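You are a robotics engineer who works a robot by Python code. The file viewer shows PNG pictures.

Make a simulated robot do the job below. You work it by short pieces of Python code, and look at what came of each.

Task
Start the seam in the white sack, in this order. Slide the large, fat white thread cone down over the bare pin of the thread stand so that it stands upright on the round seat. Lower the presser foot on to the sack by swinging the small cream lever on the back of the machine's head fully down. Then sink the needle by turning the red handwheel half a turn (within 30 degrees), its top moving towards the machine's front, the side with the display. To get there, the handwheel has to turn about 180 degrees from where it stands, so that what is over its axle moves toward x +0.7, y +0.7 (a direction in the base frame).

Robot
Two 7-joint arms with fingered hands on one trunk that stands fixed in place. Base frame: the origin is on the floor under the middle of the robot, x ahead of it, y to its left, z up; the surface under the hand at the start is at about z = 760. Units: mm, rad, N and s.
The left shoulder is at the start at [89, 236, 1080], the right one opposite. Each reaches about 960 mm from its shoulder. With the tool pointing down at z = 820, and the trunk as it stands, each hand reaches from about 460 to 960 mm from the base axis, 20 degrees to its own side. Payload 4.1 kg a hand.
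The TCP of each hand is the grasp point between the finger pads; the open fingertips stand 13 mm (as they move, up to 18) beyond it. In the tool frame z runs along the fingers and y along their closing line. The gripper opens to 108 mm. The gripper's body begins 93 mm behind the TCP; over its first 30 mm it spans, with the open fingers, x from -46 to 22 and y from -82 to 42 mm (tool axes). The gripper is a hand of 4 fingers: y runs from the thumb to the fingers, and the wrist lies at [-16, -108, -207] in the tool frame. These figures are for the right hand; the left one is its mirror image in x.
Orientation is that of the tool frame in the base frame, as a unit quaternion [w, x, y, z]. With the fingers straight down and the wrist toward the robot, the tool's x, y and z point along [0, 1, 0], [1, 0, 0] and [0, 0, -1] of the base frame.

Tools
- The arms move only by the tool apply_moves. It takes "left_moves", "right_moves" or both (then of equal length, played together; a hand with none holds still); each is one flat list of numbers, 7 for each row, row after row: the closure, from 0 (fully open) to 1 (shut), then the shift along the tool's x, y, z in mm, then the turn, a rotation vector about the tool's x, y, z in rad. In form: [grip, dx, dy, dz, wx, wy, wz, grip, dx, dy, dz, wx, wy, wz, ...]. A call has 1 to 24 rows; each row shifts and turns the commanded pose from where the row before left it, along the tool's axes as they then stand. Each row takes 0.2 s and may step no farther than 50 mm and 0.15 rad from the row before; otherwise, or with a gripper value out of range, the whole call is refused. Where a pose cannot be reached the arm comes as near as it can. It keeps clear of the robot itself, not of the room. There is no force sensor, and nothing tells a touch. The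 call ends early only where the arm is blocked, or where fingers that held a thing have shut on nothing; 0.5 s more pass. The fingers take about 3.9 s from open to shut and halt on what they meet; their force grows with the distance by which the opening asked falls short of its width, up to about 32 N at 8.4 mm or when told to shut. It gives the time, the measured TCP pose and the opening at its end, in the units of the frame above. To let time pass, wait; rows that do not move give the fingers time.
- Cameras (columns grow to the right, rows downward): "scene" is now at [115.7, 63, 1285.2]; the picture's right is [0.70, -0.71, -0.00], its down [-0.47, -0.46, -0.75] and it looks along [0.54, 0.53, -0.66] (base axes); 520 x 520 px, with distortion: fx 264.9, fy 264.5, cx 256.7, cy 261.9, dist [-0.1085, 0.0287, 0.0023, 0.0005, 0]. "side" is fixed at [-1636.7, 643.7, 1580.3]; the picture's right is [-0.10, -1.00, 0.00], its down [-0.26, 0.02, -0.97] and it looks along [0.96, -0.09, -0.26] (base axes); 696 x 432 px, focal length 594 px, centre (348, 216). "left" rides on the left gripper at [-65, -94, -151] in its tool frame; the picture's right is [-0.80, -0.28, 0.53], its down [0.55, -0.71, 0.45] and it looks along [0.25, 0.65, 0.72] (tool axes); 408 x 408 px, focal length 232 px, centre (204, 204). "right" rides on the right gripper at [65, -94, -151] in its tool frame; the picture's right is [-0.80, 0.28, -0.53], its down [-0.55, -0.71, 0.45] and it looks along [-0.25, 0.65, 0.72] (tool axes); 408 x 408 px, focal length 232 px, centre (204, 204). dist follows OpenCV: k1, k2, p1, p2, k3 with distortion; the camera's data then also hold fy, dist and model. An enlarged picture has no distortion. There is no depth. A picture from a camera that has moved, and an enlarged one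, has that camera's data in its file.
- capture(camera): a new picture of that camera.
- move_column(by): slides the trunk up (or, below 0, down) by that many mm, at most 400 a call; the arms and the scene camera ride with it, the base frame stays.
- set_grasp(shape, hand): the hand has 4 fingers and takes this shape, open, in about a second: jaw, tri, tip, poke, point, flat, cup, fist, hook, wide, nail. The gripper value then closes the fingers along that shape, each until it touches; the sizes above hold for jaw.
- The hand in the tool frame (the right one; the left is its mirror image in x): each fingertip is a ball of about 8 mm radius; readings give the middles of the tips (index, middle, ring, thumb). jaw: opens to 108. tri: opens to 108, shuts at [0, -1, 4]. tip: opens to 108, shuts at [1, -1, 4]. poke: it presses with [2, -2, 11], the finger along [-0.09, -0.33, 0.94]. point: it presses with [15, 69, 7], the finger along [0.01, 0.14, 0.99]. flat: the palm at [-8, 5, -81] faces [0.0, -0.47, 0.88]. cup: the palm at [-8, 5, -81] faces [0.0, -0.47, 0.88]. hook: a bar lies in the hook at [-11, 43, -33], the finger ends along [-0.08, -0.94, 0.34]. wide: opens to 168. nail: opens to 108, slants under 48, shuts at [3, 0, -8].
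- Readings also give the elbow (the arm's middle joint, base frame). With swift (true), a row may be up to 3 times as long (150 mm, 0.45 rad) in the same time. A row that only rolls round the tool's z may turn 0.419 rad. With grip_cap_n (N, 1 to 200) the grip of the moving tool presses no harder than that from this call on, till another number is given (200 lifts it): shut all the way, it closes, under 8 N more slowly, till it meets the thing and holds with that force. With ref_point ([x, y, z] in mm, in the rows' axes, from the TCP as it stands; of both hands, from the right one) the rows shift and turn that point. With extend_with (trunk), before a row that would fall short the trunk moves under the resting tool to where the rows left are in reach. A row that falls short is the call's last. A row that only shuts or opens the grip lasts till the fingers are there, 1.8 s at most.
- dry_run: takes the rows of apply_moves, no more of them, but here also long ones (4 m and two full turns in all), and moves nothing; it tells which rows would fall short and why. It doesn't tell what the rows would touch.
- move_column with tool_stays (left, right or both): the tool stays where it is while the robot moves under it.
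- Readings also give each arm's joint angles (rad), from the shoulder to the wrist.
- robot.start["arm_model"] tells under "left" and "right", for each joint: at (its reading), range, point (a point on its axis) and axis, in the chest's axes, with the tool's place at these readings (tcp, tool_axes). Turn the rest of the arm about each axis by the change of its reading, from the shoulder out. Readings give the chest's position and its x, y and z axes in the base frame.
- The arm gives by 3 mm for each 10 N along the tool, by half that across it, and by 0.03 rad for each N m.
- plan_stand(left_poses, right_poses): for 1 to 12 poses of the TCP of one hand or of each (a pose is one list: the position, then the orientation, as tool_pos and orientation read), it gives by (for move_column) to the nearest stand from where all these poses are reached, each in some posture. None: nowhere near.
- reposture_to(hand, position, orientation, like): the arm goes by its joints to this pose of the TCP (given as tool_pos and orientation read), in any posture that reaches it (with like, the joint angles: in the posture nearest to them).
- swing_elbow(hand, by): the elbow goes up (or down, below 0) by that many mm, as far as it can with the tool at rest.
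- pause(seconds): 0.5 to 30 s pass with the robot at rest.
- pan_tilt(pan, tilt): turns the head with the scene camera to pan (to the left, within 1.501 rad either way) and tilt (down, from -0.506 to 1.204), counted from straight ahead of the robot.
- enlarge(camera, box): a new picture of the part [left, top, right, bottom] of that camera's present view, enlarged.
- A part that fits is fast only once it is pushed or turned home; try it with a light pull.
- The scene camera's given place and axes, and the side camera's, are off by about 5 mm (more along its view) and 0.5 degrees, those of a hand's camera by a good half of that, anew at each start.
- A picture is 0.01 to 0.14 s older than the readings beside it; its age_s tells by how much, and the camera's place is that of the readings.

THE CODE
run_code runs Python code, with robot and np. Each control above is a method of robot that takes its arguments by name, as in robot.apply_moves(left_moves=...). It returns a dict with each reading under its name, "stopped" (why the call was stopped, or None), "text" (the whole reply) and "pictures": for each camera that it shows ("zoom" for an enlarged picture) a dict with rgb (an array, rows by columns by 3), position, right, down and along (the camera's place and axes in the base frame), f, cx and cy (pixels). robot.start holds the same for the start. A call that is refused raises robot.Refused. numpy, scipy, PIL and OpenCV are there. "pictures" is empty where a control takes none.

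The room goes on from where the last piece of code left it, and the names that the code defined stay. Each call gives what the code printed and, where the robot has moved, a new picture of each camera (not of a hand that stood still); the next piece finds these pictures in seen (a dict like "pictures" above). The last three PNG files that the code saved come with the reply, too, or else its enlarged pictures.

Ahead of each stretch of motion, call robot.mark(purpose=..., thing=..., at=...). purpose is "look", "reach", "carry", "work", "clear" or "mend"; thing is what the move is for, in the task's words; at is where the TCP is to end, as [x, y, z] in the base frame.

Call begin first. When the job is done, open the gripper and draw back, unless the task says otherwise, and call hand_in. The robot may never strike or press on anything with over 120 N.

Request:
begin()

```text
The code runs in /workdir/runs/start0.
time: 0.0
left_tool_pos: [343.4, 502.1, 1133.3]
left_orientation: [0.0, 0.707, 0.707, -0.001]
left_opening: 107.5
left_shape: jaw
left_fingertips: [[-8.9, 61.1, 4.1], [10.1, 62.0, 4.2], [28.7, 62.0, 0.0], [7.3, -60.9, 2.0]]
left_joint angles: [1.049, 2.566, -1.002, 1.976, -0.787, 1.0, 2.922]
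left_elbow: [-96.4, 499.1, 1293.2]
right_tool_pos: [656.0, 22.9, 1140.7]
right_orientation: [0.0, 0.707, 0.707, -0.001]
right_opening: 107.8
right_shape: jaw
right_fingertips: [[8.7, 60.5, 3.7], [-9.4, 61.7, 4.2], [-27.8, 61.8, -0.8], [-6.8, -61.3, 1.9]]
right_joint angles: [1.925, 0.667, -1.148, 1.286, -1.784, 1.592, -2.121]
right_elbow: [430.1, -294.7, 1261.9]
trunk travel left (down, up): [-576.0, 364.0]
chest position: [2.7, 2.3, 1067.7]
chest axes: [[1.0, 0.0, -0.0027], [0.0, 1.0, -0.0017], [0.0027, 0.0017, 1.0]]
head pan, tilt: [0.775, 0.717]
at 0 s; pictures: scene, right, left, side
```

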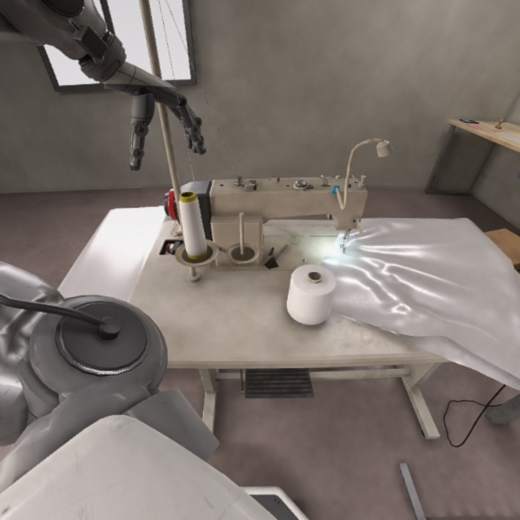

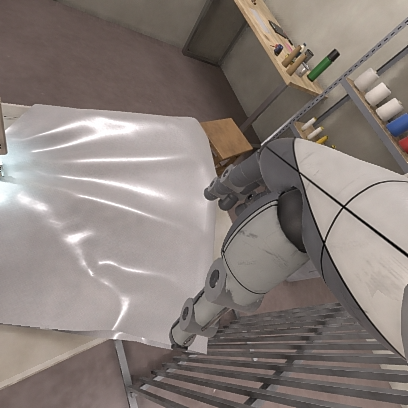

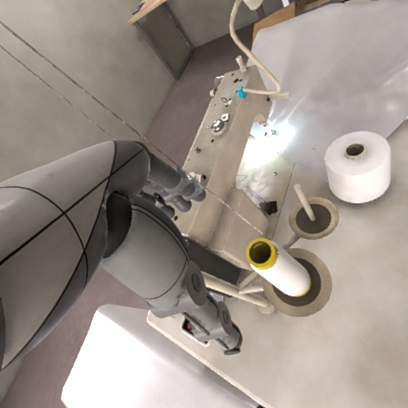

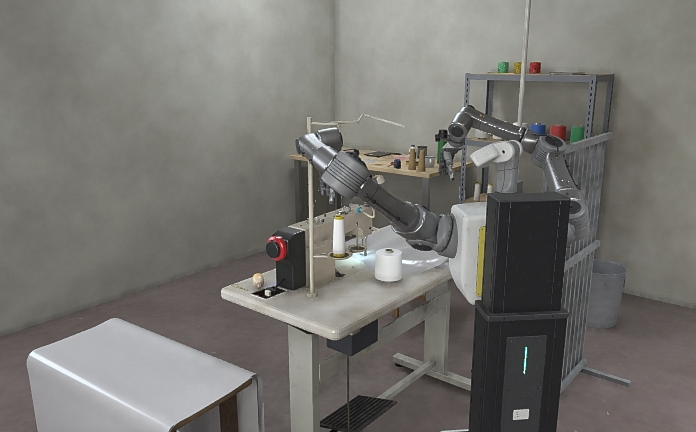

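```python
import numpy as np, cv2, json
from PIL import Image
print(robot.start.keys())
for k,v in robot.start.items():
    if k not in('pictures','text'): print(k, v)
for k,v in robot.start['pictures'].items():
    print(k,{a:b for a,b in v.items() if a!='rgb'})
Z={}
def zoom(name,cam,box):
    r=robot.enlarge(camera=cam,box=box)
    p=r['pictures']['zoom']; Z[name]=p
    Image.fromarray(p['rgb']).save(name+'.png')
    print(name,p['rgb'].shape,{a:b for a,b in p.items() if a!='rgb'})
    return p
zoom('s1','scene',[150,160,280,290])
zoom('s2','scene',[270,160,400,290])
zoom('s3','scene',[230,220,350,340])
```

```text
dict_keys(['stopped', 'text', 'time', 'left_tool_pos', 'left_orientation', 'left_opening', 'left_shape', 'left_fingertips', 'left_joint angles', 'left_elbow', 'right_tool_pos', 'right_orientation', 'right_opening', 'right_shape', 'right_fingertips', 'right_joint angles', 'right_elbow', 'trunk travel left (down, up)', 'chest position', 'chest axes', 'head pan, tilt', 'pictures', 'arm_model'])
stopped None
time 0.0
left_tool_pos [343.4, 502.1, 1133.3]
left_orientation [0.0, 0.707, 0.707, -0.001]
left_opening 107.5
left_shape jaw
left_fingertips [[-8.9, 61.1, 4.1], [10.1, 62.0, 4.2], [28.7, 62.0, 0.0], [7.3, -60.9, 2.0]]
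left_joint angles [1.049, 2.566, -1.002, 1.976, -0.787, 1.0, 2.922]
left_elbow [-96.4, 499.1, 1293.2]
right_tool_pos [656.0, 22.9, 1140.7]
right_orientation [0.0, 0.707, 0.707, -0.001]
right_opening 107.8
right_shape jaw
right_fingertips [[8.7, 60.5, 3.7], [-9.4, 61.7, 4.2], [-27.8, 61.8, -0.8], [-6.8, -61.3, 1.9]]
right_joint angles [1.925, 0.667, -1.148, 1.286, -1.784, 1.592, -2.121]
right_elbow [430.1, -294.7, 1261.9]
trunk travel left (down, up) [-576.0, 364.0]
chest position [2.7, 2.3, 1067.7]
chest axes [[1.0, 0.0, -0.0027], [0.0, 1.0, -0.0017], [0.0027, 0.0017, 1.0]]
head pan, tilt [0.775, 0.717]
arm_model {'left': {'at': [1.04824, 2.56563, -1.00112, 1.97501, -0.78679, 0.99955, 2.92238], 'range': [[-1.15192, 2.96706], [-0.40143, 2.56563], [-2.56563, 2.56563], [0.03491, 2.51327], [-2.86234, 2.86234], [-2.00713, 2.00713], [-3.00197, 3.00197]], 'point': [[67.1, 163.8, 0.8], [85.9, 234.2, 11.3], [22.0, 307.5, 72.4], [-100.9, 493.5, 224.5], [-3.2, 537.2, 250.7], [228.3, 514.6, 274.2], [261.6, 514.7, 230.4]], 'axis': [[0.0008, -0.9548, -0.2972], [0.4969, -0.2575, 0.8287], [0.5563, -0.6385, -0.5319], [-0.0592, 0.608, -0.7917], [-0.9809, -0.1828, -0.0671], [-0.1731, 0.9764, -0.1292], [-0.6053, -0.002, 0.796]], 'slides': [False, False, False, False, False, False, False], 'tcp': [337.4, 498.9, 67.7], 'tool_axes': [[0.0, 1.0, 0.0025], [1.0, 0.0, 0.0044], [0.0044, 0.0025, -1.0]]}, 'right': {'at': [1.92492, 0.66689, -1.14773, 1.28683, -1.7832, 1.59174, -2.1197], 'range': [[-1.15192, 2.96706], [-0.40143, 2.56563], [-2.56563, 2.56563], [0.03491, 2.51327], [-2.86234, 2.86234], [-2.00713, 2.00713], [-3.00197, 3.00197]], 'point': [[67.1, -167.5, 0.2], [87.4, -232.5, 28.1], [187.9, -260.9, 76.0], [427.4, -297.0, 195.0], [494.9, -223.0, 241.0], [540.9, 2.4, 282.5], [574.2, 2.5, 238.7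]], 'axis': [[-0.0008, -0.9558, 0.2939], [0.3492, -0.2756, -0.8956], [0.8744, -0.2477, 0.4172], [-0.4567, -0.1299, 0.8801], [0.4022, 0.8523, 0.3345], [-0.6794, 0.5228, -0.5149], [0.6052, 0.0024, -0.7961]], 'slides': [False, False, False, False, False, False, False], 'tcp': [650.0, 19.2, 76.0], 'tool_axes': [[-0.0006, 1.0, 0.0026], [1.0, 0.0006, 0.0042], [0.0042, 0.0026, -1.0]]}}
scene {'position': array([ 115.7,   63. , 1285.2]), 'right': array([ 6.991e-01, -7.150e-01, -7.000e-04]), 'down': array([-0.4716, -0.4605, -0.752 ]), 'along': array([ 0.5374,  0.5261, -0.6592]), 'f': 264.9, 'cx': 256.7, 'cy': 261.9, 'fy': 264.5, 'dist': array([-0.1085,  0.0287,  0.0023,  0.0005,  0.    ]), 'model': 'radial', 'age_s': 0.085}
right {'position': array([ 562.5,   87.3, 1292.5]), 'right': array([ 0.2852, -0.7968,  0.5328]), 'down': array([-0.7054, -0.5508, -0.4461]), 'along': array([ 0.6489, -0.2486, -0.7192]), 'f': 231.9, 'cx': 204.0, 'cy': 204.0, 'age_s': 0.094}
left {'position': array([ 249.3,  437.4, 1282.5]), 'right': array([-0.2835, -0.7986, -0.5309]), 'down': array([-0.7064,  0.5483, -0.4476]), 'along': array([ 0.6486,  0.2482, -0.7195]), 'f': 231.9, 'cx': 204.0, 'cy': 204.0, 'age_s': 0.069}
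side {'position': array([-1636.7,   643.7,  1580.3]), 'right': array([-0.0965, -0.9953,  0.    ]), 'down': array([-0.257 ,  0.0249, -0.9661]), 'along': array([ 0.9616, -0.0932, -0.2582]), 'f': 593.5, 'cx': 348.0, 'cy': 216.0, 'age_s': 0.101}
s1 (520, 520, 3) {'position': array([ 115.7,   63. , 1285.2]), 'right': array([ 6.991e-01, -7.150e-01, -7.000e-04]), 'down': array([-0.4716, -0.4605, -0.752 ]), 'along': array([ 0.5374,  0.5261, -0.6592]), 'f': 1023.8, 'cx': 428.0, 'cy': 409.6, 'age_s': 0.085}
s2 (520, 520, 3) {'position': array([ 115.7,   63. , 1285.2]), 'right': array([ 6.991e-01, -7.150e-01, -7.000e-04]), 'down': array([-0.4716, -0.4605, -0.752 ]), 'along': array([ 0.5374,  0.5261, -0.6592]), 'f': 1005.3, 'cx': -50.8, 'cy': 409.0, 'age_s': 0.085}
s3 (520, 520, 3) {'position': array([ 115.7,   63. , 1285.2]), 'right': array([ 6.991e-01, -7.150e-01, -7.000e-04]), 'down': array([-0.4716, -0.4605, -0.752 ]), 'along': array([ 0.5374,  0.5261, -0.6592]), 'f': 1124.7, 'cx': 115.1, 'cy': 181.3, 'age_s': 0.085}
at 0 s; pictures: s1.png, s2.png, s3.png
```

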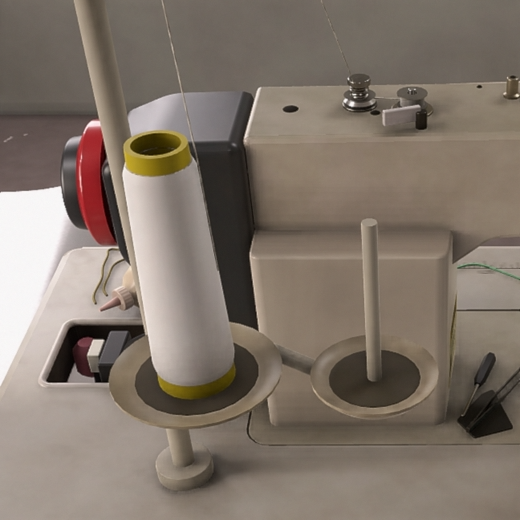

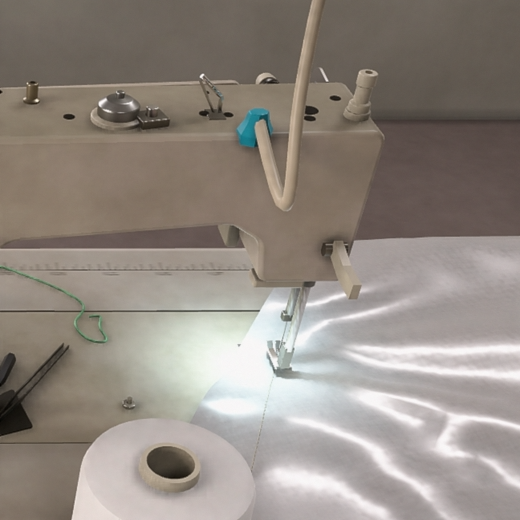

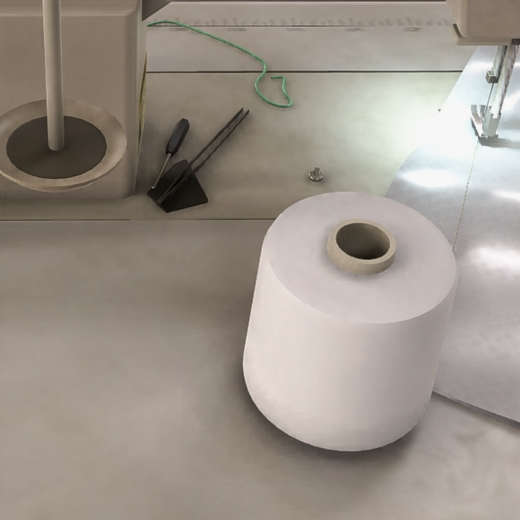

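```python
zoom('d1','side',[250,195,410,305])
zoom('l1','left',[270,120,400,250])
zoom('l2','left',[210,50,320,160])
```

```text
d1 (432, 696, 3) {'position': array([-1636.7,   643.7,  1580.3]), 'right': array([-0.0965, -0.9953,  0.    ]), 'down': array([-0.257 ,  0.0249, -0.9661]), 'along': array([ 0.9616, -0.0932, -0.2582]), 'f': 2330.7, 'cx': 418.7, 'cy': 82.5, 'age_s': 0.101}
l1 (408, 408, 3) {'position': array([ 249.3,  437.4, 1282.5]), 'right': array([-0.2835, -0.7986, -0.5309]), 'down': array([-0.7064,  0.5483, -0.4476]), 'along': array([ 0.6486,  0.2482, -0.7195]), 'f': 727.7, 'cx': -207.1, 'cy': 263.6, 'age_s': 0.069}
l2 (408, 408, 3) {'position': array([ 249.3,  437.4, 1282.5]), 'right': array([-0.2835, -0.7986, -0.5309]), 'down': array([-0.7064,  0.5483, -0.4476]), 'along': array([ 0.6486,  0.2482, -0.7195]), 'f': 860.0, 'cx': -22.3, 'cy': 571.2, 'age_s': 0.069}
at 0 s; pictures: d1.png, l1.png, l2.png
```

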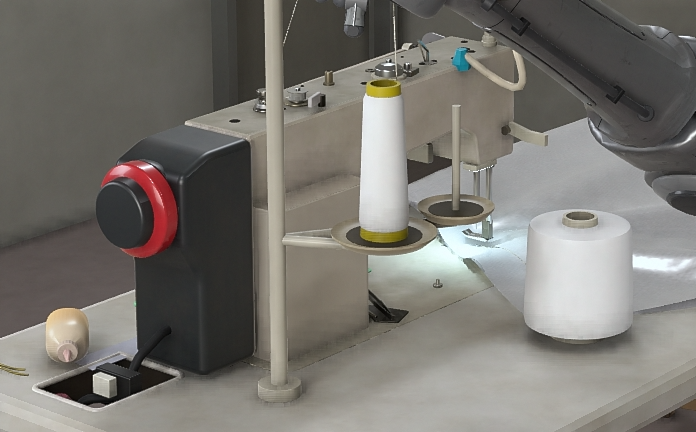

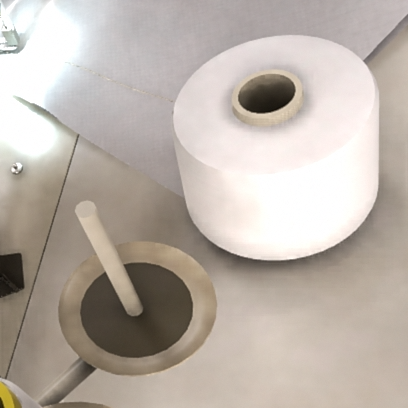

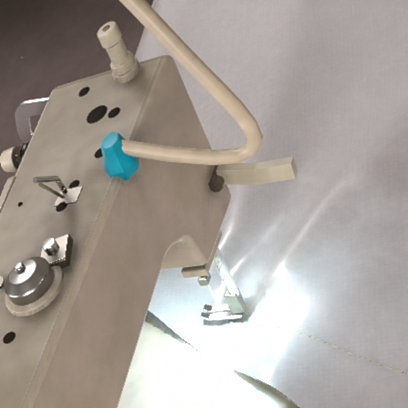

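```python
np.set_printoptions(precision=3,suppress=True)
def ray(p,u,v):
    if isinstance(p,str): p=Z[p]
    if 'dist' in p:
        K=np.array([[p['f'],0,p['cx']],[0,p['fy'],p['cy']],[0,0,1.]])
        x,y=cv2.undistortPoints(np.array([[[u,v]]],float),K,np.array(p['dist'])).ravel()
    else:
        x=(u-p['cx'])/p['f'];y=(v-p['cy'])/p['f']
    d=p['right']*x+p['down']*y+p['along']
    return np.array(p['position'],float),d/np.linalg.norm(d)
def proj(p,P):
    if isinstance(p,str): p=Z[p]
    d=np.asarray(P,float)-p['position']
    x=d@p['right']/(d@p['along']);y=d@p['down']/(d@p['along'])
    if 'dist' in p:
        k1,k2,p1,p2,k3=p['dist'];r2=x*x+y*y
        c=1+k1*r2+k2*r2*r2
        x,y=x*c+2*p1*x*y+p2*(r2+2*x*x),y*c+p1*(r2+2*y*y)+2*p2*x*y
    return np.stack([p['cx']+p['f']*x,p['cy']+p.get('fy',p['f'])*y],-1)
def tri(*obs,v=True):
    A=np.zeros((3,3));b=np.zeros(3);rs=[]
    for o in obs:
        c,d=ray(*o);M=np.eye(3)-np.outer(d,d);A+=M;b+=M@c;rs.append((c,M))
    P=np.linalg.solve(A,b)
    if v: print(P.round(1),[round(float(np.linalg.norm(M@(P-c))),1) for c,M in rs])
    return P
def atz(p,u,v,z):
    c,d=ray(p,u,v);return c+d*(z-c[2])/d[2]
F={'pin top':[('s1',369.5,222),('l1',85.5,209),('d1',456,106)],
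'pin base':[('s1',374.5,377),('l1',135,310),('d1',456,209)],
'cone top':[('s3',362.5,241),('l1',267.5,93.5),('d1',580.5,215)],
'ycone top':[('s1',156.5,144.5),('d1',383.5,83.5)],
'lever tip':[('s2',355,286),('l2',293,165),('d1',546.5,136)],
'lever pivot':[('s2',326,249),('l2',215,184),('d1',505,130)],
'knob':[('s2',368,73),('l2',107,29)],
'screw':[('s3',316,173),('l1',17,168),('d1',438,283)],
'blue':[('s2',257,111),('l2',111,141),('d1',461,49)],
'polebase':[('s1',184,463),('d1',279,384)],
'hole':[('s1',290.5,109),('d1',235,121)]}
for k,o in F.items():
    print(k); tri(*o)
    if len(o)==3: tri(*o[:2])
zoom('d2','side',[258,220,318,270])
zoom('s4','scene',[150,180,205,235])
zoom('s5','scene',[325,205,375,255])
```

```text
pin top
[ 427.   407.  1006.3] [3.0, 5.0, 4.0]
[ 423.2  403.9 1013. ] [1.9, 1.9]
pin base
[425.1 406.6 905.1] [2.2, 4.4, 2.8]
[422.1 403.7 911. ] [2.1, 2.1]
cone top
[519.2 270.  864.5] [2.1, 6.6, 5.3]
[515.  267.3 870.7] [3.3, 3.3]
ycone top
[ 354.1  483.2 1048.4] [2.9, 2.9]
lever tip
[743.6 271.3 881.3] [2.4, 7.1, 4.9]
[735.7 269.2 888.6] [3.8, 3.8]
lever pivot
[779.5 311.7 878.8] [3.6, 8.1, 4.7]
[770.2 309.1 886.9] [4.9, 4.9]
knob
[ 794.5  324.7 1009.2] [4.6, 4.6]
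screw
[674.1 396.5 741.1] [3.7, 6.0, 3.0]
[668.  393.4 748.5] [4.1, 4.1]
blue
[732.1 366.7 984.6] [2.9, 7.7, 5.5]
[722.7 363.6 992.3] [4.0, 4.0]
polebase
[380.7 577.7 752. ] [0.9, 0.9]
hole
[537.7 612.1 964.8] [2.3, 2.3]
d2 (432, 696, 3) {'position': array([-1636.7,   643.7,  1580.3]), 'right': array([-0.097, -0.995,  0.   ]), 'down': array([-0.257,  0.025, -0.966]), 'along': array([ 0.962, -0.093, -0.258]), 'f': 5127.5, 'cx': 866.4, 'cy': -34.6, 'age_s': 0.101}
s4 (520, 520, 3) {'position': array([ 115.7,   63. , 1285.2]), 'right': array([ 0.699, -0.715, -0.001]), 'down': array([-0.472, -0.461, -0.752]), 'along': array([ 0.537,  0.526, -0.659]), 'f': 2379.1, 'cx': 987.3, 'cy': 762.2, 'age_s': 0.085}
s5 (520, 520, 3) {'position': array([ 115.7,   63. , 1285.2]), 'right': array([ 0.699, -0.715, -0.001]), 'down': array([-0.472, -0.461, -0.752]), 'along': array([ 0.537,  0.526, -0.659]), 'f': 2610.0, 'cx': -677.8, 'cy': 583.9, 'age_s': 0.085}
at 0 s; pictures: d2.png, s4.png, s5.png
```

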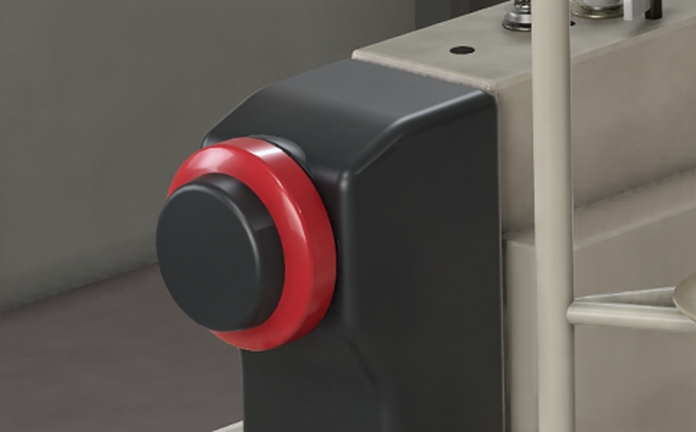

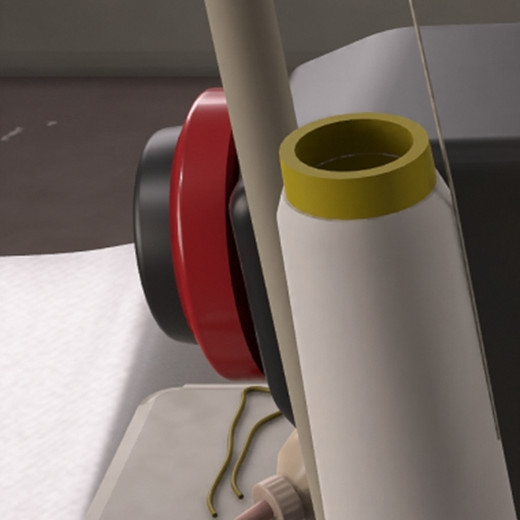

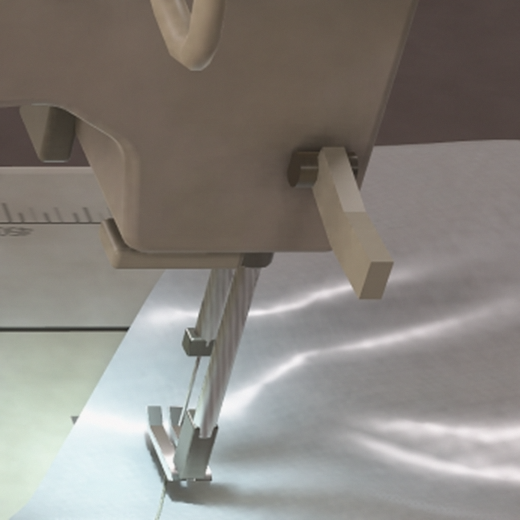

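```python
zoom('d3','side',[280,100,420,220])
zoom('d4','side',[200,240,400,350])
zoom('s6','scene',[115,85,215,185])
```

```text
d3 (432, 696, 3) {'position': array([-1636.7,   643.7,  1580.3]), 'right': array([-0.097, -0.995,  0.   ]), 'down': array([-0.257,  0.025, -0.966]), 'along': array([ 0.962, -0.093, -0.258]), 'f': 2136.4, 'cx': 340.8, 'cy': 417.6, 'age_s': 0.101}
d4 (432, 696, 3) {'position': array([-1636.7,   643.7,  1580.3]), 'right': array([-0.097, -0.995,  0.   ]), 'down': array([-0.257,  0.025, -0.966]), 'along': array([ 0.962, -0.093, -0.258]), 'f': 2065.2, 'cx': 515.0, 'cy': -58.9, 'age_s': 0.101}
s6 (520, 520, 3) {'position': array([ 115.7,   63. , 1285.2]), 'right': array([ 0.699, -0.715, -0.001]), 'down': array([-0.472, -0.461, -0.752]), 'along': array([ 0.537,  0.526, -0.659]), 'f': 1205.7, 'cx': 705.4, 'cy': 875.5, 'age_s': 0.085}
at 0 s; pictures: d3.png, d4.png, s6.png
```

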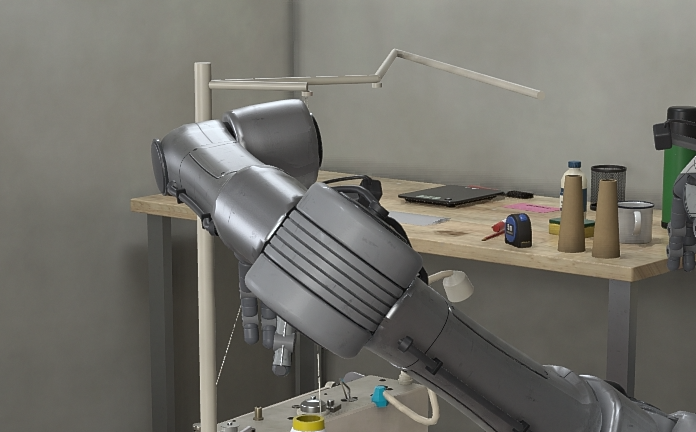

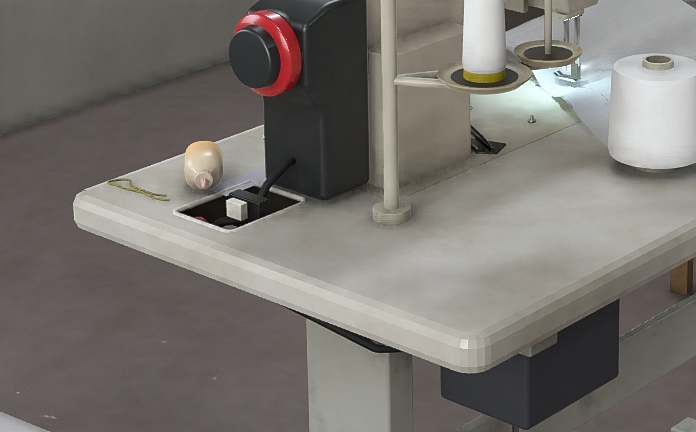

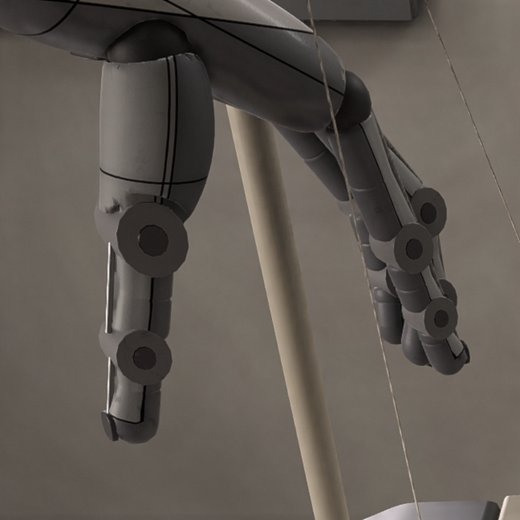

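```python
zoom('s7','scene',[310,125,410,225])
zoom('d5','side',[410,95,530,185])
zoom('l3','left',[160,220,340,400])
```

```text
s7 (520, 520, 3) {'position': array([ 115.7,   63. , 1285.2]), 'right': array([ 0.699, -0.715, -0.001]), 'down': array([-0.472, -0.461, -0.752]), 'along': array([ 0.537,  0.526, -0.659]), 'f': 1253.9, 'cx': -254.2, 'cy': 695.5, 'age_s': 0.085}
d5 (432, 696, 3) {'position': array([-1636.7,   643.7,  1580.3]), 'right': array([-0.097, -0.995,  0.   ]), 'down': array([-0.257,  0.025, -0.966]), 'along': array([ 0.962, -0.093, -0.258]), 'f': 2848.6, 'cx': -237.6, 'cy': 580.8, 'age_s': 0.101}
l3 (408, 408, 3) {'position': array([ 249.3,  437.4, 1282.5]), 'right': array([-0.283, -0.799, -0.531]), 'down': array([-0.706,  0.548, -0.448]), 'along': array([ 0.649,  0.248, -0.72 ]), 'f': 525.5, 'cx': 99.7, 'cy': -36.3, 'age_s': 0.069}
at 0 s; pictures: s7.png, d5.png, l3.png
```

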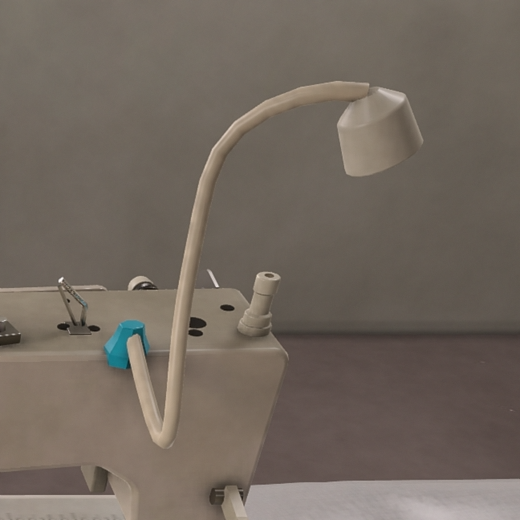

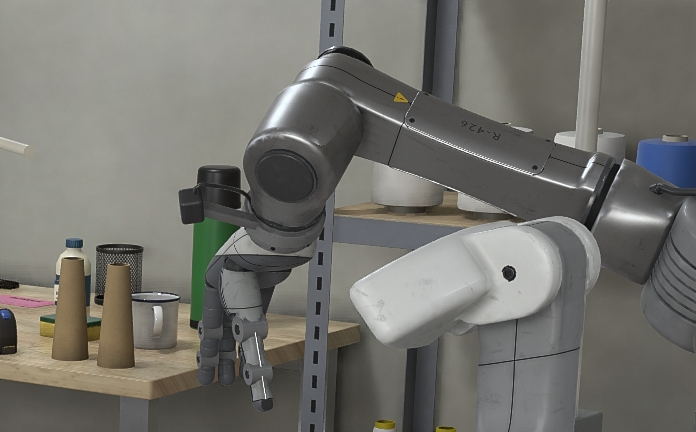

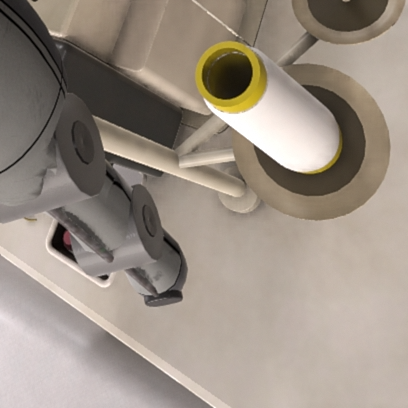

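```python
from scipy.spatial.transform import Rotation as Rot
def Rq(q): return Rot.from_quat([q[1],q[2],q[3],q[0]]).as_matrix()
def qR(R):
    q=Rot.from_matrix(R).as_quat(); return [float(q[3]),float(q[0]),float(q[1]),float(q[2])]
st=robot.start
def pose(h,s=None):
    s=s or st
    return np.array(s[h+'_tool_pos'],float),Rq(s[h+'_orientation'])
def tips(h,s=None):
    s=s or st
    p,R=pose(h,s); return p+np.array(s[h+'_fingertips'])@R.T
def overlay(p,pts,name,rad=8,sc=2,crop=None,lines=()):
    if isinstance(p,str): p=Z[p]
    im=cv2.resize(np.ascontiguousarray(p['rgb']),None,fx=sc,fy=sc,interpolation=cv2.INTER_CUBIC)
    for P in pts:
        uv=(proj(p,P))*sc; d=(P-p['position'])@p['along']
        if d<=0: continue
        cv2.circle(im,(int(uv[0]),int(uv[1])),max(1,int(rad*p['f']/d*sc)),(0,255,0),1,cv2.LINE_AA)
    for L in lines:
        uv=proj(p,L)*sc
        cv2.polylines(im,[(uv*16).astype(np.int32)],False,(255,0,0),1,cv2.LINE_AA,4)
    if crop: im=im[crop[1]*sc:crop[3]*sc,crop[0]*sc:crop[2]*sc]
    Image.fromarray(im).save(name+'.png')
zoom('d6','side',[305,175,365,225])
print(tips('left'),tips('right'))
for n,h in(('s6','left'),('d6','left'),('d5','right'),('l3','left')): print(n,proj(n,tips(h)))
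overlay('s6',tips('left'),'o1')
overlay('d6',tips('left'),'o2')
overlay('d5',tips('right'),'o3',sc=4,crop=[170,300,330,432])
```

```text
d6 (432, 696, 3) {'position': array([-1636.7,   643.7,  1580.3]), 'right': array([-0.097, -0.995,  0.   ]), 'down': array([-0.257,  0.025, -0.966]), 'along': array([ 0.962, -0.093, -0.258]), 'f': 5127.5, 'cx': 460.3, 'cy': 354.2, 'age_s': 0.101}
[[ 404.494  493.194 1129.126]
 [ 405.394  512.194 1128.998]
 [ 405.4    530.8   1133.172]
 [ 282.497  509.397 1131.376]] [[ 716.495   31.595 1136.902]
 [ 717.694   13.494 1136.426]
 [ 717.801   -4.899 1141.452]
 [ 594.697   16.097 1138.896]]
s6 [[442.6   335.551]
 [416.65  324.963]
 [388.752 304.561]
 [132.234 398.325]]
d6 [[344.743 127.736]
 [298.143 128.537]
 [252.484 119.473]
 [326.443 190.883]]
d5 [[209.571 356.544]
 [229.948 356.467]
 [251.227 350.274]
 [265.381 380.926]]
l3 [[ 83.04  -60.575]
 [ 48.374 -37.55 ]
 [ 10.031 -18.664]
 [146.964 260.509]]
at 0 s; pictures: o1.png, o2.png, o3.png
```

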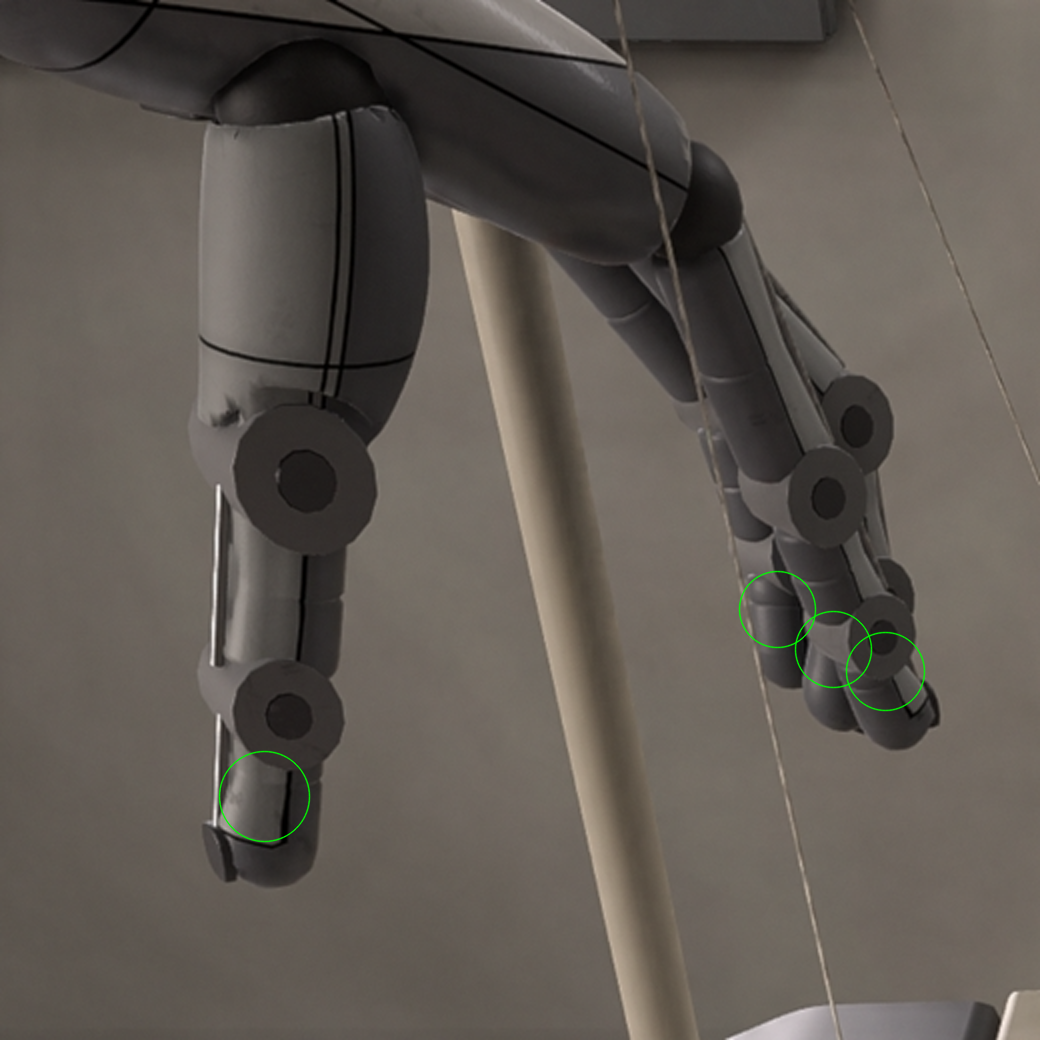

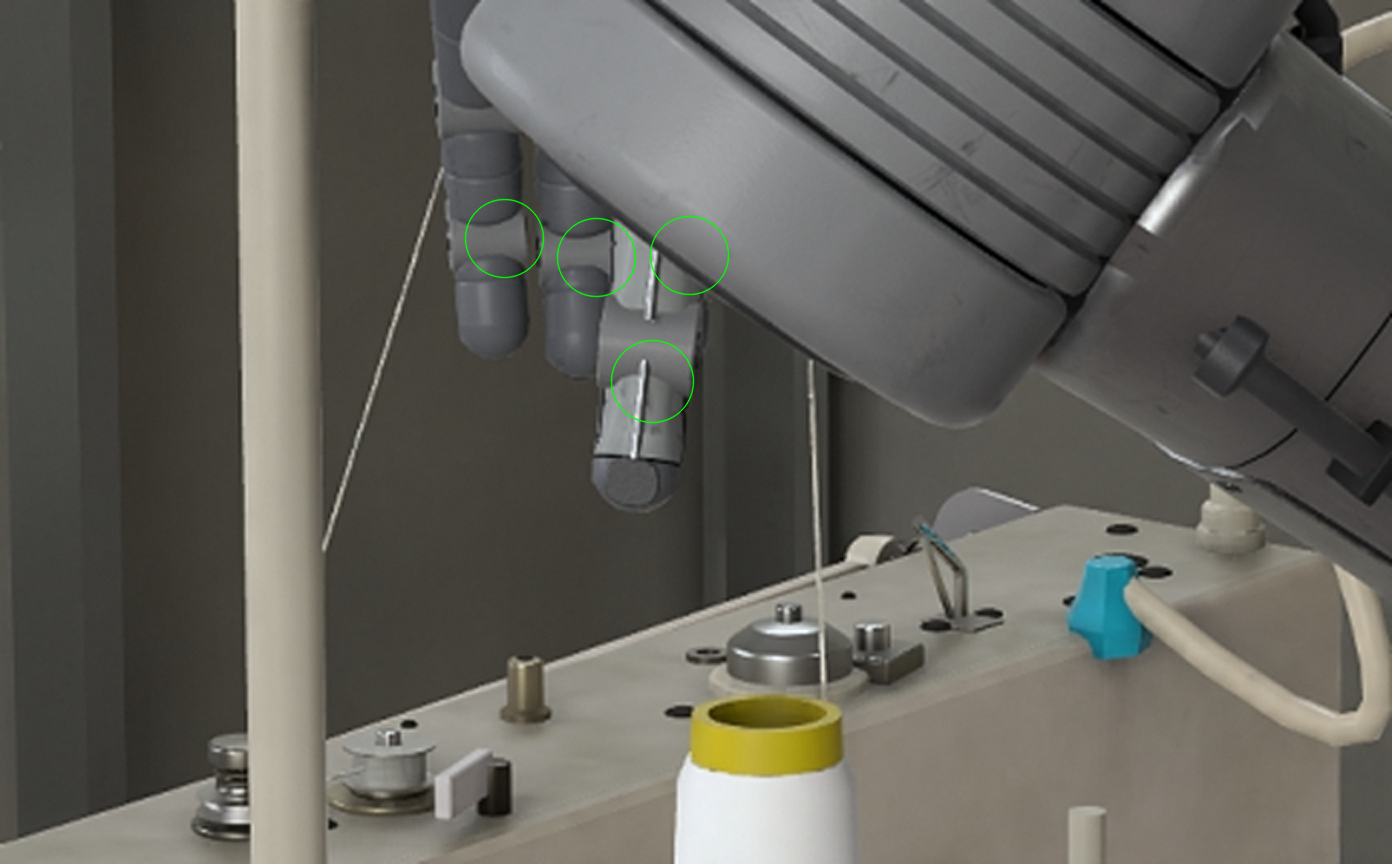

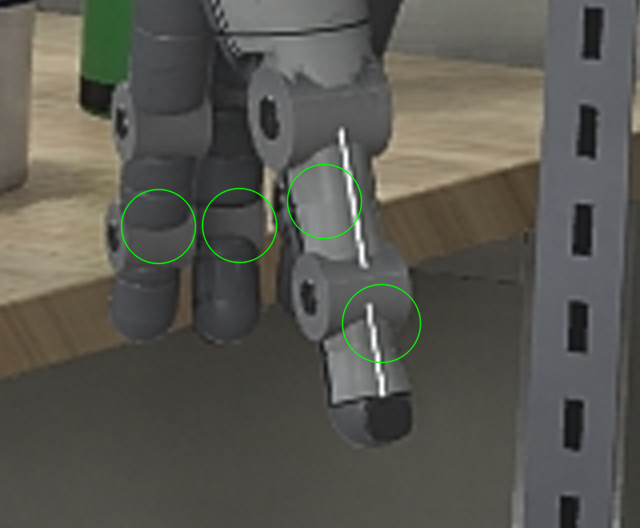

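```python
zoom('l4','left',[150,160,260,370])
overlay('l4',tips('left'),'o1')
zoom('r1','right',[150,170,260,370])
overlay('r1',tips('right'),'o2')
zoom('r2','right',[0,100,110,210])
print(proj('l4',tips('left')),proj('r1',tips('right')))
```

```text
l4 (408, 408, 3) {'position': array([ 249.3,  437.4, 1282.5]), 'right': array([-0.283, -0.799, -0.531]), 'down': array([-0.706,  0.548, -0.448]), 'along': array([ 0.649,  0.248, -0.72 ]), 'f': 450.5, 'cx': 202.1, 'cy': 85.5, 'age_s': 0.069}
r1 (408, 408, 3) {'position': array([ 562.5,   87.3, 1292.5]), 'right': array([ 0.285, -0.797,  0.533]), 'down': array([-0.705, -0.551, -0.446]), 'along': array([ 0.649, -0.249, -0.719]), 'f': 473.0, 'cx': 202.0, 'cy': 69.4, 'age_s': 0.094}
r2 (408, 408, 3) {'position': array([ 562.5,   87.3, 1292.5]), 'right': array([ 0.285, -0.797,  0.533]), 'down': array([-0.705, -0.551, -0.446]), 'along': array([ 0.649, -0.249, -0.719]), 'f': 860.0, 'cx': 756.7, 'cy': 385.7, 'age_s': 0.094}
[[187.818  64.69 ]
 [158.099  84.428]
 [125.229 100.619]
 [242.618 339.948]] [[213.323  51.516]
 [242.723  71.042]
 [277.893  86.942]
 [151.474 339.205]]
at 0 s; pictures: r1.png, o2.png, r2.png
```

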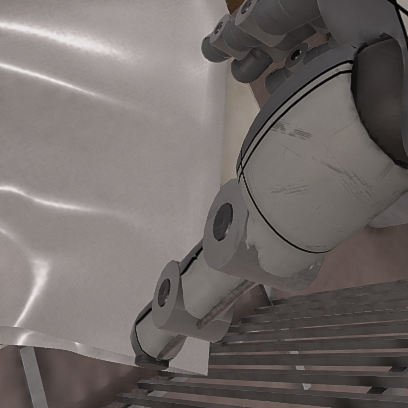

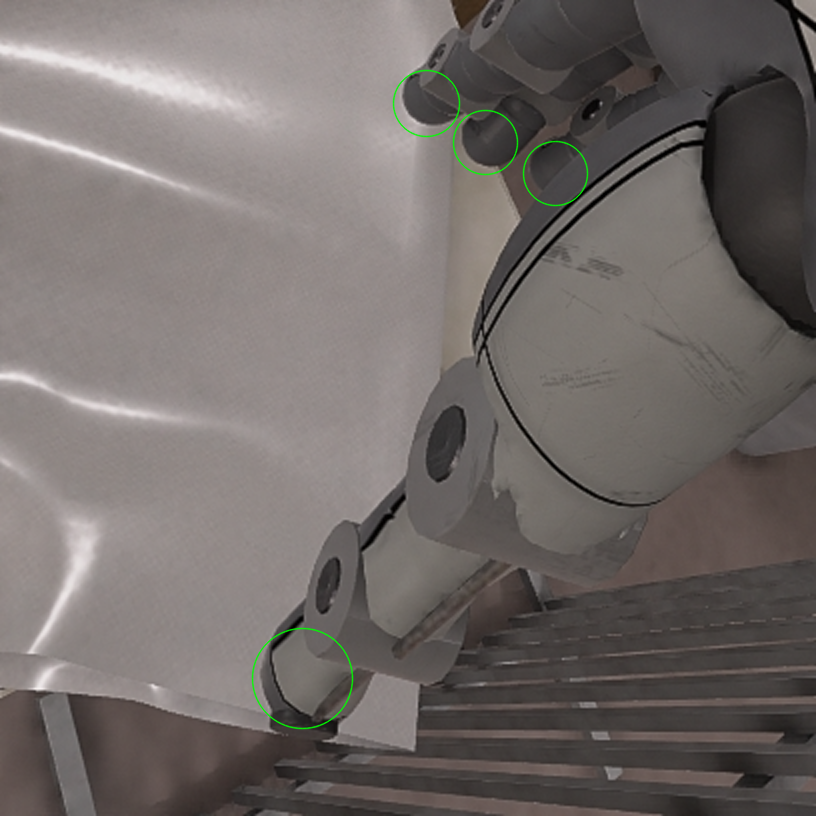

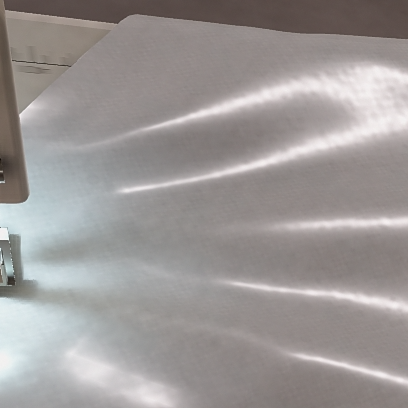

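View /workdir/runs/start0/o1.png

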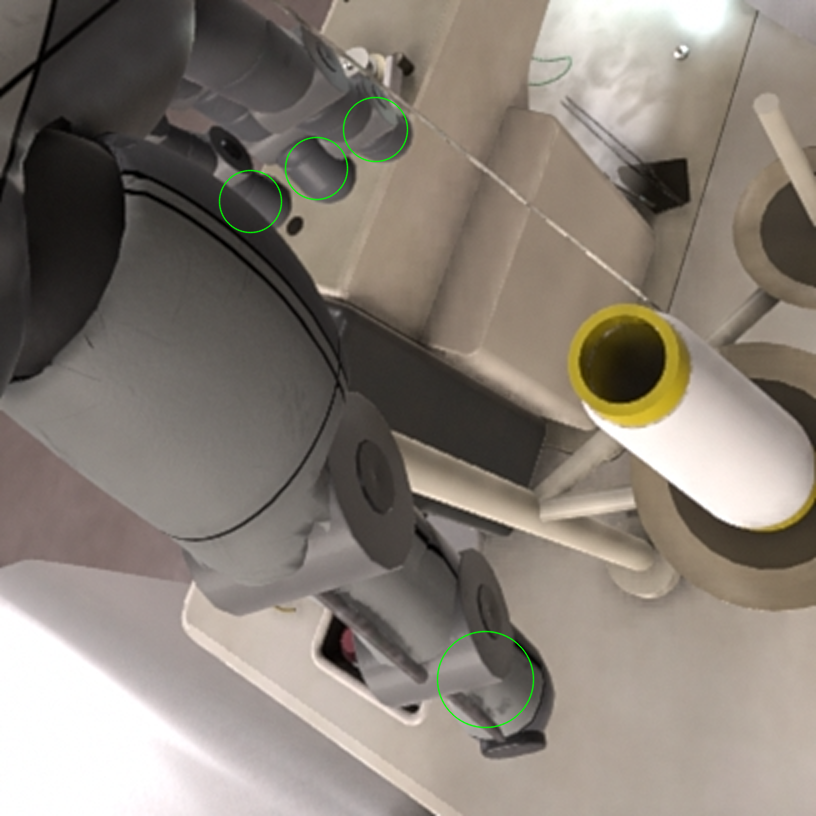

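```python
zoom('d7','side',[345,212,415,288]); overlay('d7',[],'o1')
zoom('l5','left',[245,65,313,133]); overlay('l5',[],'o2')
zoom('l6','left',[200,0,290,90]); overlay('l6',[],'o3')
import os
for n in('d7','l5','l6'): os.remove(n+'.png')
```

```text
d7 (432, 696, 3) {'position': array([-1636.7,   643.7,  1580.3]), 'right': array([-0.097, -0.995,  0.   ]), 'down': array([-0.257,  0.025, -0.966]), 'along': array([ 0.962, -0.093, -0.258]), 'f': 3373.3, 'cx': 166.1, 'cy': 22.7, 'age_s': 0.101}
l5 (408, 408, 3) {'position': array([ 249.3,  437.4, 1282.5]), 'right': array([-0.283, -0.799, -0.531]), 'down': array([-0.706,  0.548, -0.448]), 'along': array([ 0.649,  0.248, -0.72 ]), 'f': 1391.1, 'cx': -246.0, 'cy': 834.0, 'age_s': 0.069}
l6 (408, 408, 3) {'position': array([ 249.3,  437.4, 1282.5]), 'right': array([-0.283, -0.799, -0.531]), 'down': array([-0.706,  0.548, -0.448]), 'along': array([ 0.649,  0.248, -0.72 ]), 'f': 1051.1, 'cx': 18.1, 'cy': 924.8, 'age_s': 0.069}
at 0 s; pictures: o1.png, o2.png, o3.png
```

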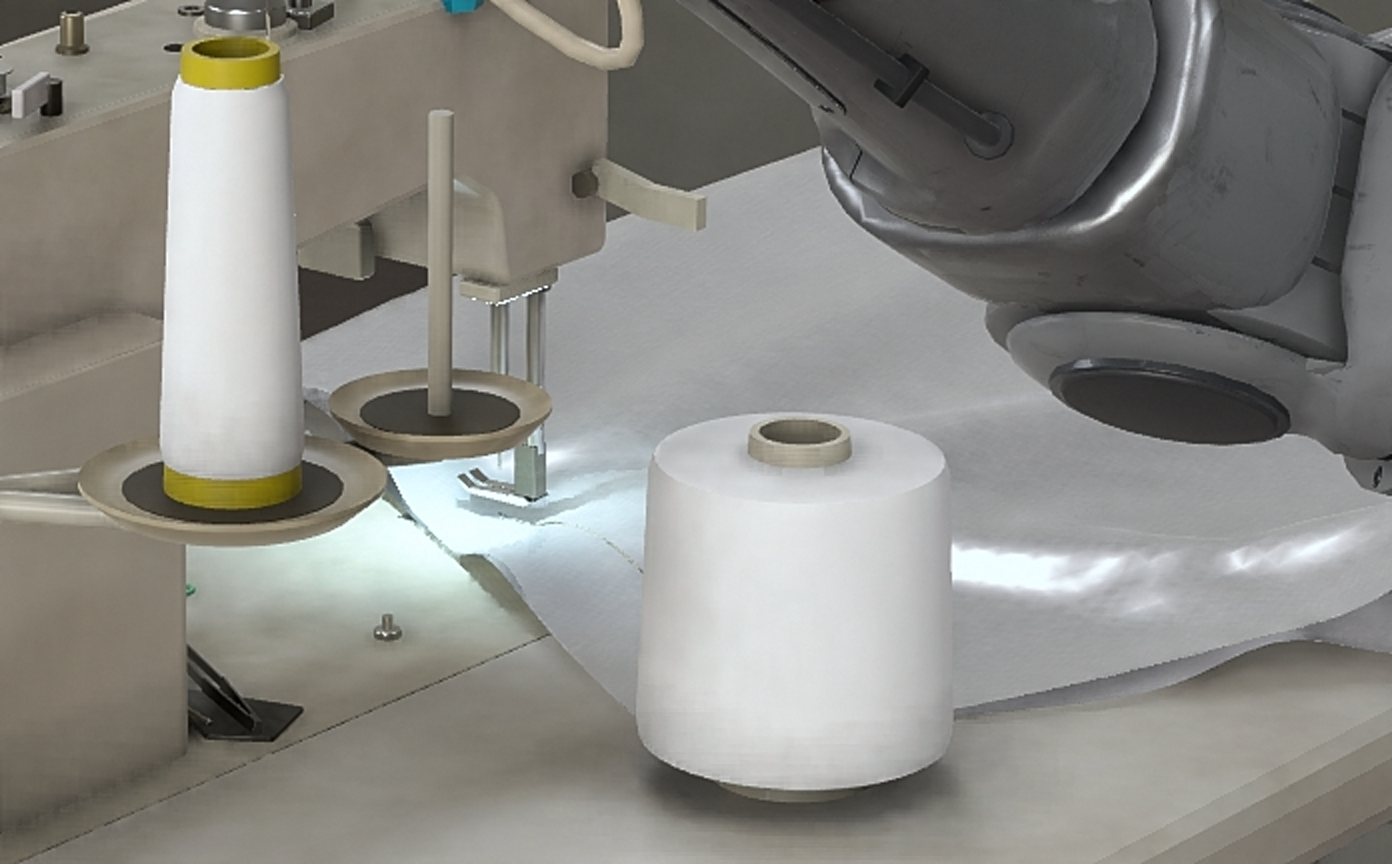

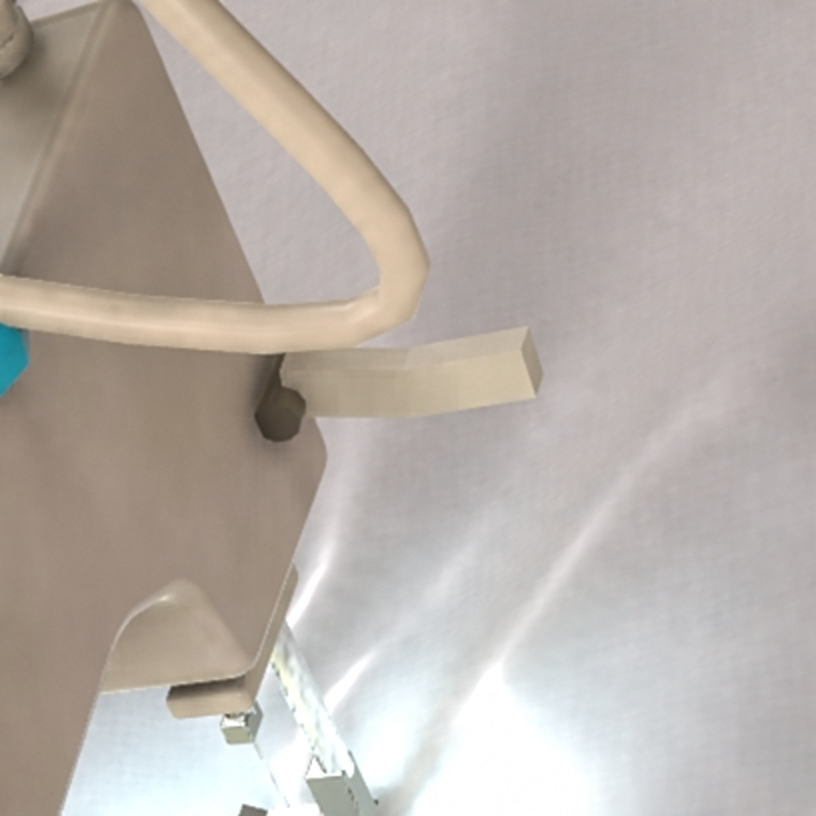

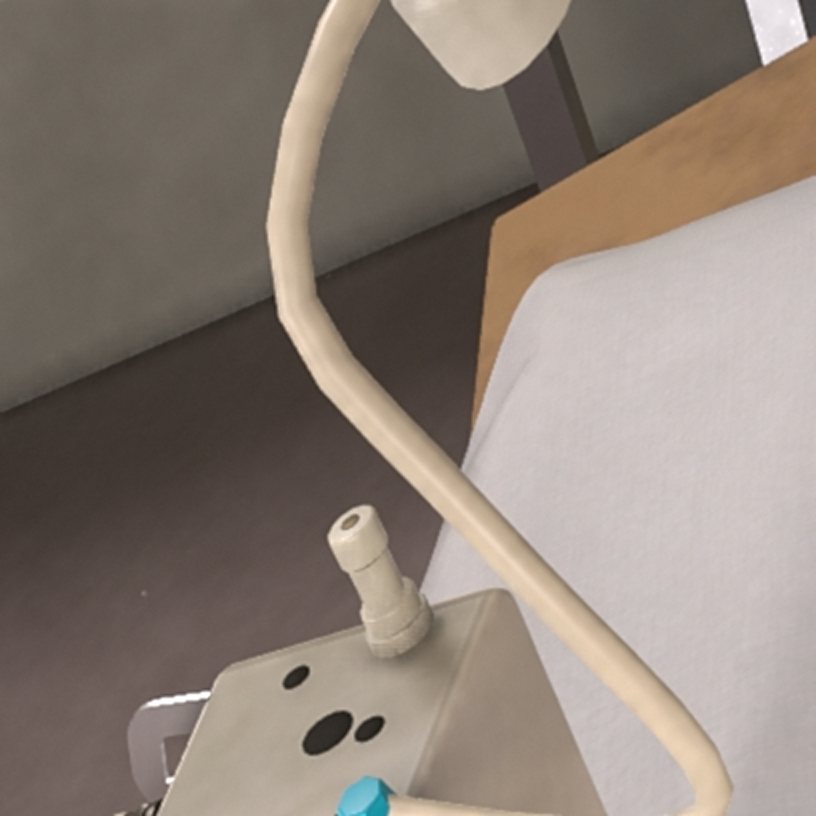

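```python
from scipy.optimize import least_squares
CAM={'s':'scene','d':'side','l':'left','r':'right'}
corr={c:np.zeros(6) for c in CAM.values()}
def fix(p,c,x=None):
    x=corr[c] if x is None else x
    R=np.stack([p['right'],p['down'],p['along']],1)
    q=dict(p); R2=R@Rot.from_rotvec(x[:3]).as_matrix()
    q['position']=p['position']+R@x[3:]; q['right'],q['down'],q['along']=R2.T
    return q
def C(n): return fix(Z[n],CAM[n[0]])
F={'pin top':[('s1',369.5,222),('l1',85.5,209),('d7',220.5,56.5)],
'pin base':[('s1',374.5,377),('l1',136,310),('d7',219.8,206)],
'cone top':[('s3',362.5,241),('l1',267.5,93.5),('d7',400,215.5)],
'ycone top':[('s4',354.5,146),('d7',115.2,24),('l3',227,73.5)],
'lever tip':[('s5',370,263),('l5',261,174),('d7',348,100)],
'lever tipb':[('s5',361,298),('l5',268,199.5),('d7',347.5,114.5)],
'lever pivot':[('s5',294,170),('l5',140,207),('d7',292,92)],
'knob':[('s7',269,275),('l6',175.3,260.8)],
'screw':[('s3',316,175),('l1',17,168),('d7',194,316)],
'blue':[('s2',257,111),('l6',182,397),('d6',555,281.5)],
'hole':[('s1',290.5,109),('d2',462,50),('l4',147.5,113)],
'hole2':[('s7',227.5,308),('d6',561,264.8),('l6',148,338.5)],
'hole3':[('s7',196,334),('d6',577.5,286.5),('l6',185,364.3)],
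'hole4':[('s2',69.5,117),('d6',340.5,355.8),('l2',9.5,338)],
}
TL,TR=tips('left'),tips('right')
ANCH=[('s6',448,356,TL[0]),('s6',419,347,TL[1]),('s6',395,326,TL[2]),('s6',136.5,422,TL[3]),
('d6',246.5,161,TL[2]),('d6',290,170.5,TL[1]),('d6',319,235,TL[3]),
('d5',205.7,377,TR[0]),('d5',226.5,377.2,TR[1]),('d5',262,402,TR[3]),
('l4',191,68,TL[0]),('l4',163,87,TL[1]),('l4',254,350,TL[3]),
('r1',215.5,48,TR[0]),('r1',245,69,TR[1]),('r1',153,337,TR[3])]
def BA(F,ANCH,vert=()):
    names=list(F);cams=list(corr)
    P0=np.array([tri(*F[k],v=False) for k in names])
    def res(x):
        r=[];X={c:x[6*i:6*i+6] for i,c in enumerate(cams)};P=x[24:].reshape(-1,3)
        cache={}
        def G(n):
            if n not in cache: cache[n]=fix(Z[n],None,X[CAM[n[0]]])
            return cache[n]
        for c in cams:
            k=1 if c in('scene','side') else .6
            r+=list(X[c]/(k*np.array([.007,.007,.007,4,4,6])))
        for k,Pk in zip(names,P):
            for n,u,v in F[k]:
                p=G(n);d=(Pk-p['position'])@p['along']
                r+=list((proj(p,Pk)-[u,v])*d/p['f']/0.6)
        for n,u,v,Pk in ANCH:
            p=G(n);d=(Pk-p['position'])@p['along']
            r+=list((proj(p,Pk)-[u,v])*d/p['f']/1.0)
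        for a,b in vert: r+=list((P[names.index(a)]-P[names.index(b)])[:2]/.3)
        return np.array(r)
    s=least_squares(res,np.r_[np.zeros(24),P0.ravel()],x_scale='jac')
    for i,c in enumerate(cams): corr[c]=s.x[6*i:6*i+6]; print(c,np.degrees(corr[c][:3]),corr[c][3:])
    print('rms',np.sqrt(np.mean(s.fun**2)),'max',abs(s.fun).max())
    cov=np.sqrt(np.diag(np.linalg.inv(s.jac.T@s.jac)))[24:].reshape(-1,3)
    PP=dict(zip(names,s.x[24:].reshape(-1,3)))
    for k,sd in zip(names,cov): print(k,PP[k].round(1),sd.round(1))
    return PP
PP=BA(F,ANCH,[('pin top','pin base')])
```

```text
scene [ 0.582  0.209 -0.322] [-2.994 -5.793  4.519]
side [0.341 0.054 0.136] [ 0.794 -4.41   2.948]
left [-0.103 -0.231  0.17 ] [-1.927 -1.669  1.561]
right [-0.04  -0.044 -0.021] [-0.685  1.064  0.886]
rms 0.503842821345435 max 1.4502560786483496
pin top [ 422.2  406.7 1022.2] [0.8 0.5 0.7]
pin base [422.1 406.7 922.3] [0.8 0.5 0.9]
cone top [514.2 273.6 881.8] [1.4 0.7 1.1]
ycone top [ 352.7  479.3 1063.4] [0.7 0.6 0.7]
lever tip [729.9 276.4 901.9] [2.3 0.7 1.2]
lever tipb [730.7 276.6 890.1] [2.3 0.8 1.3]
lever pivot [760.4 314.4 900.9] [2.5 0.7 1.3]
knob [ 787.9  329.3 1020.1] [2.6 0.8 1.1]
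screw [665.4 397.6 761.4] [2.  0.8 1.5]
blue [ 716.2  367.  1003. ] [2.1 0.6 1. ]
hole [534.6 607.8 982.3] [1.2 0.8 0.9]
hole2 [805.2 354.2 988.8] [2.7 0.7 1.1]
hole3 [763.9 350.8 987.7] [2.4 0.7 1.1]
hole4 [653.2 474.  985. ] [1.7 0.7 1. ]
at 0 s; pictures: none, as the robot has not moved
```

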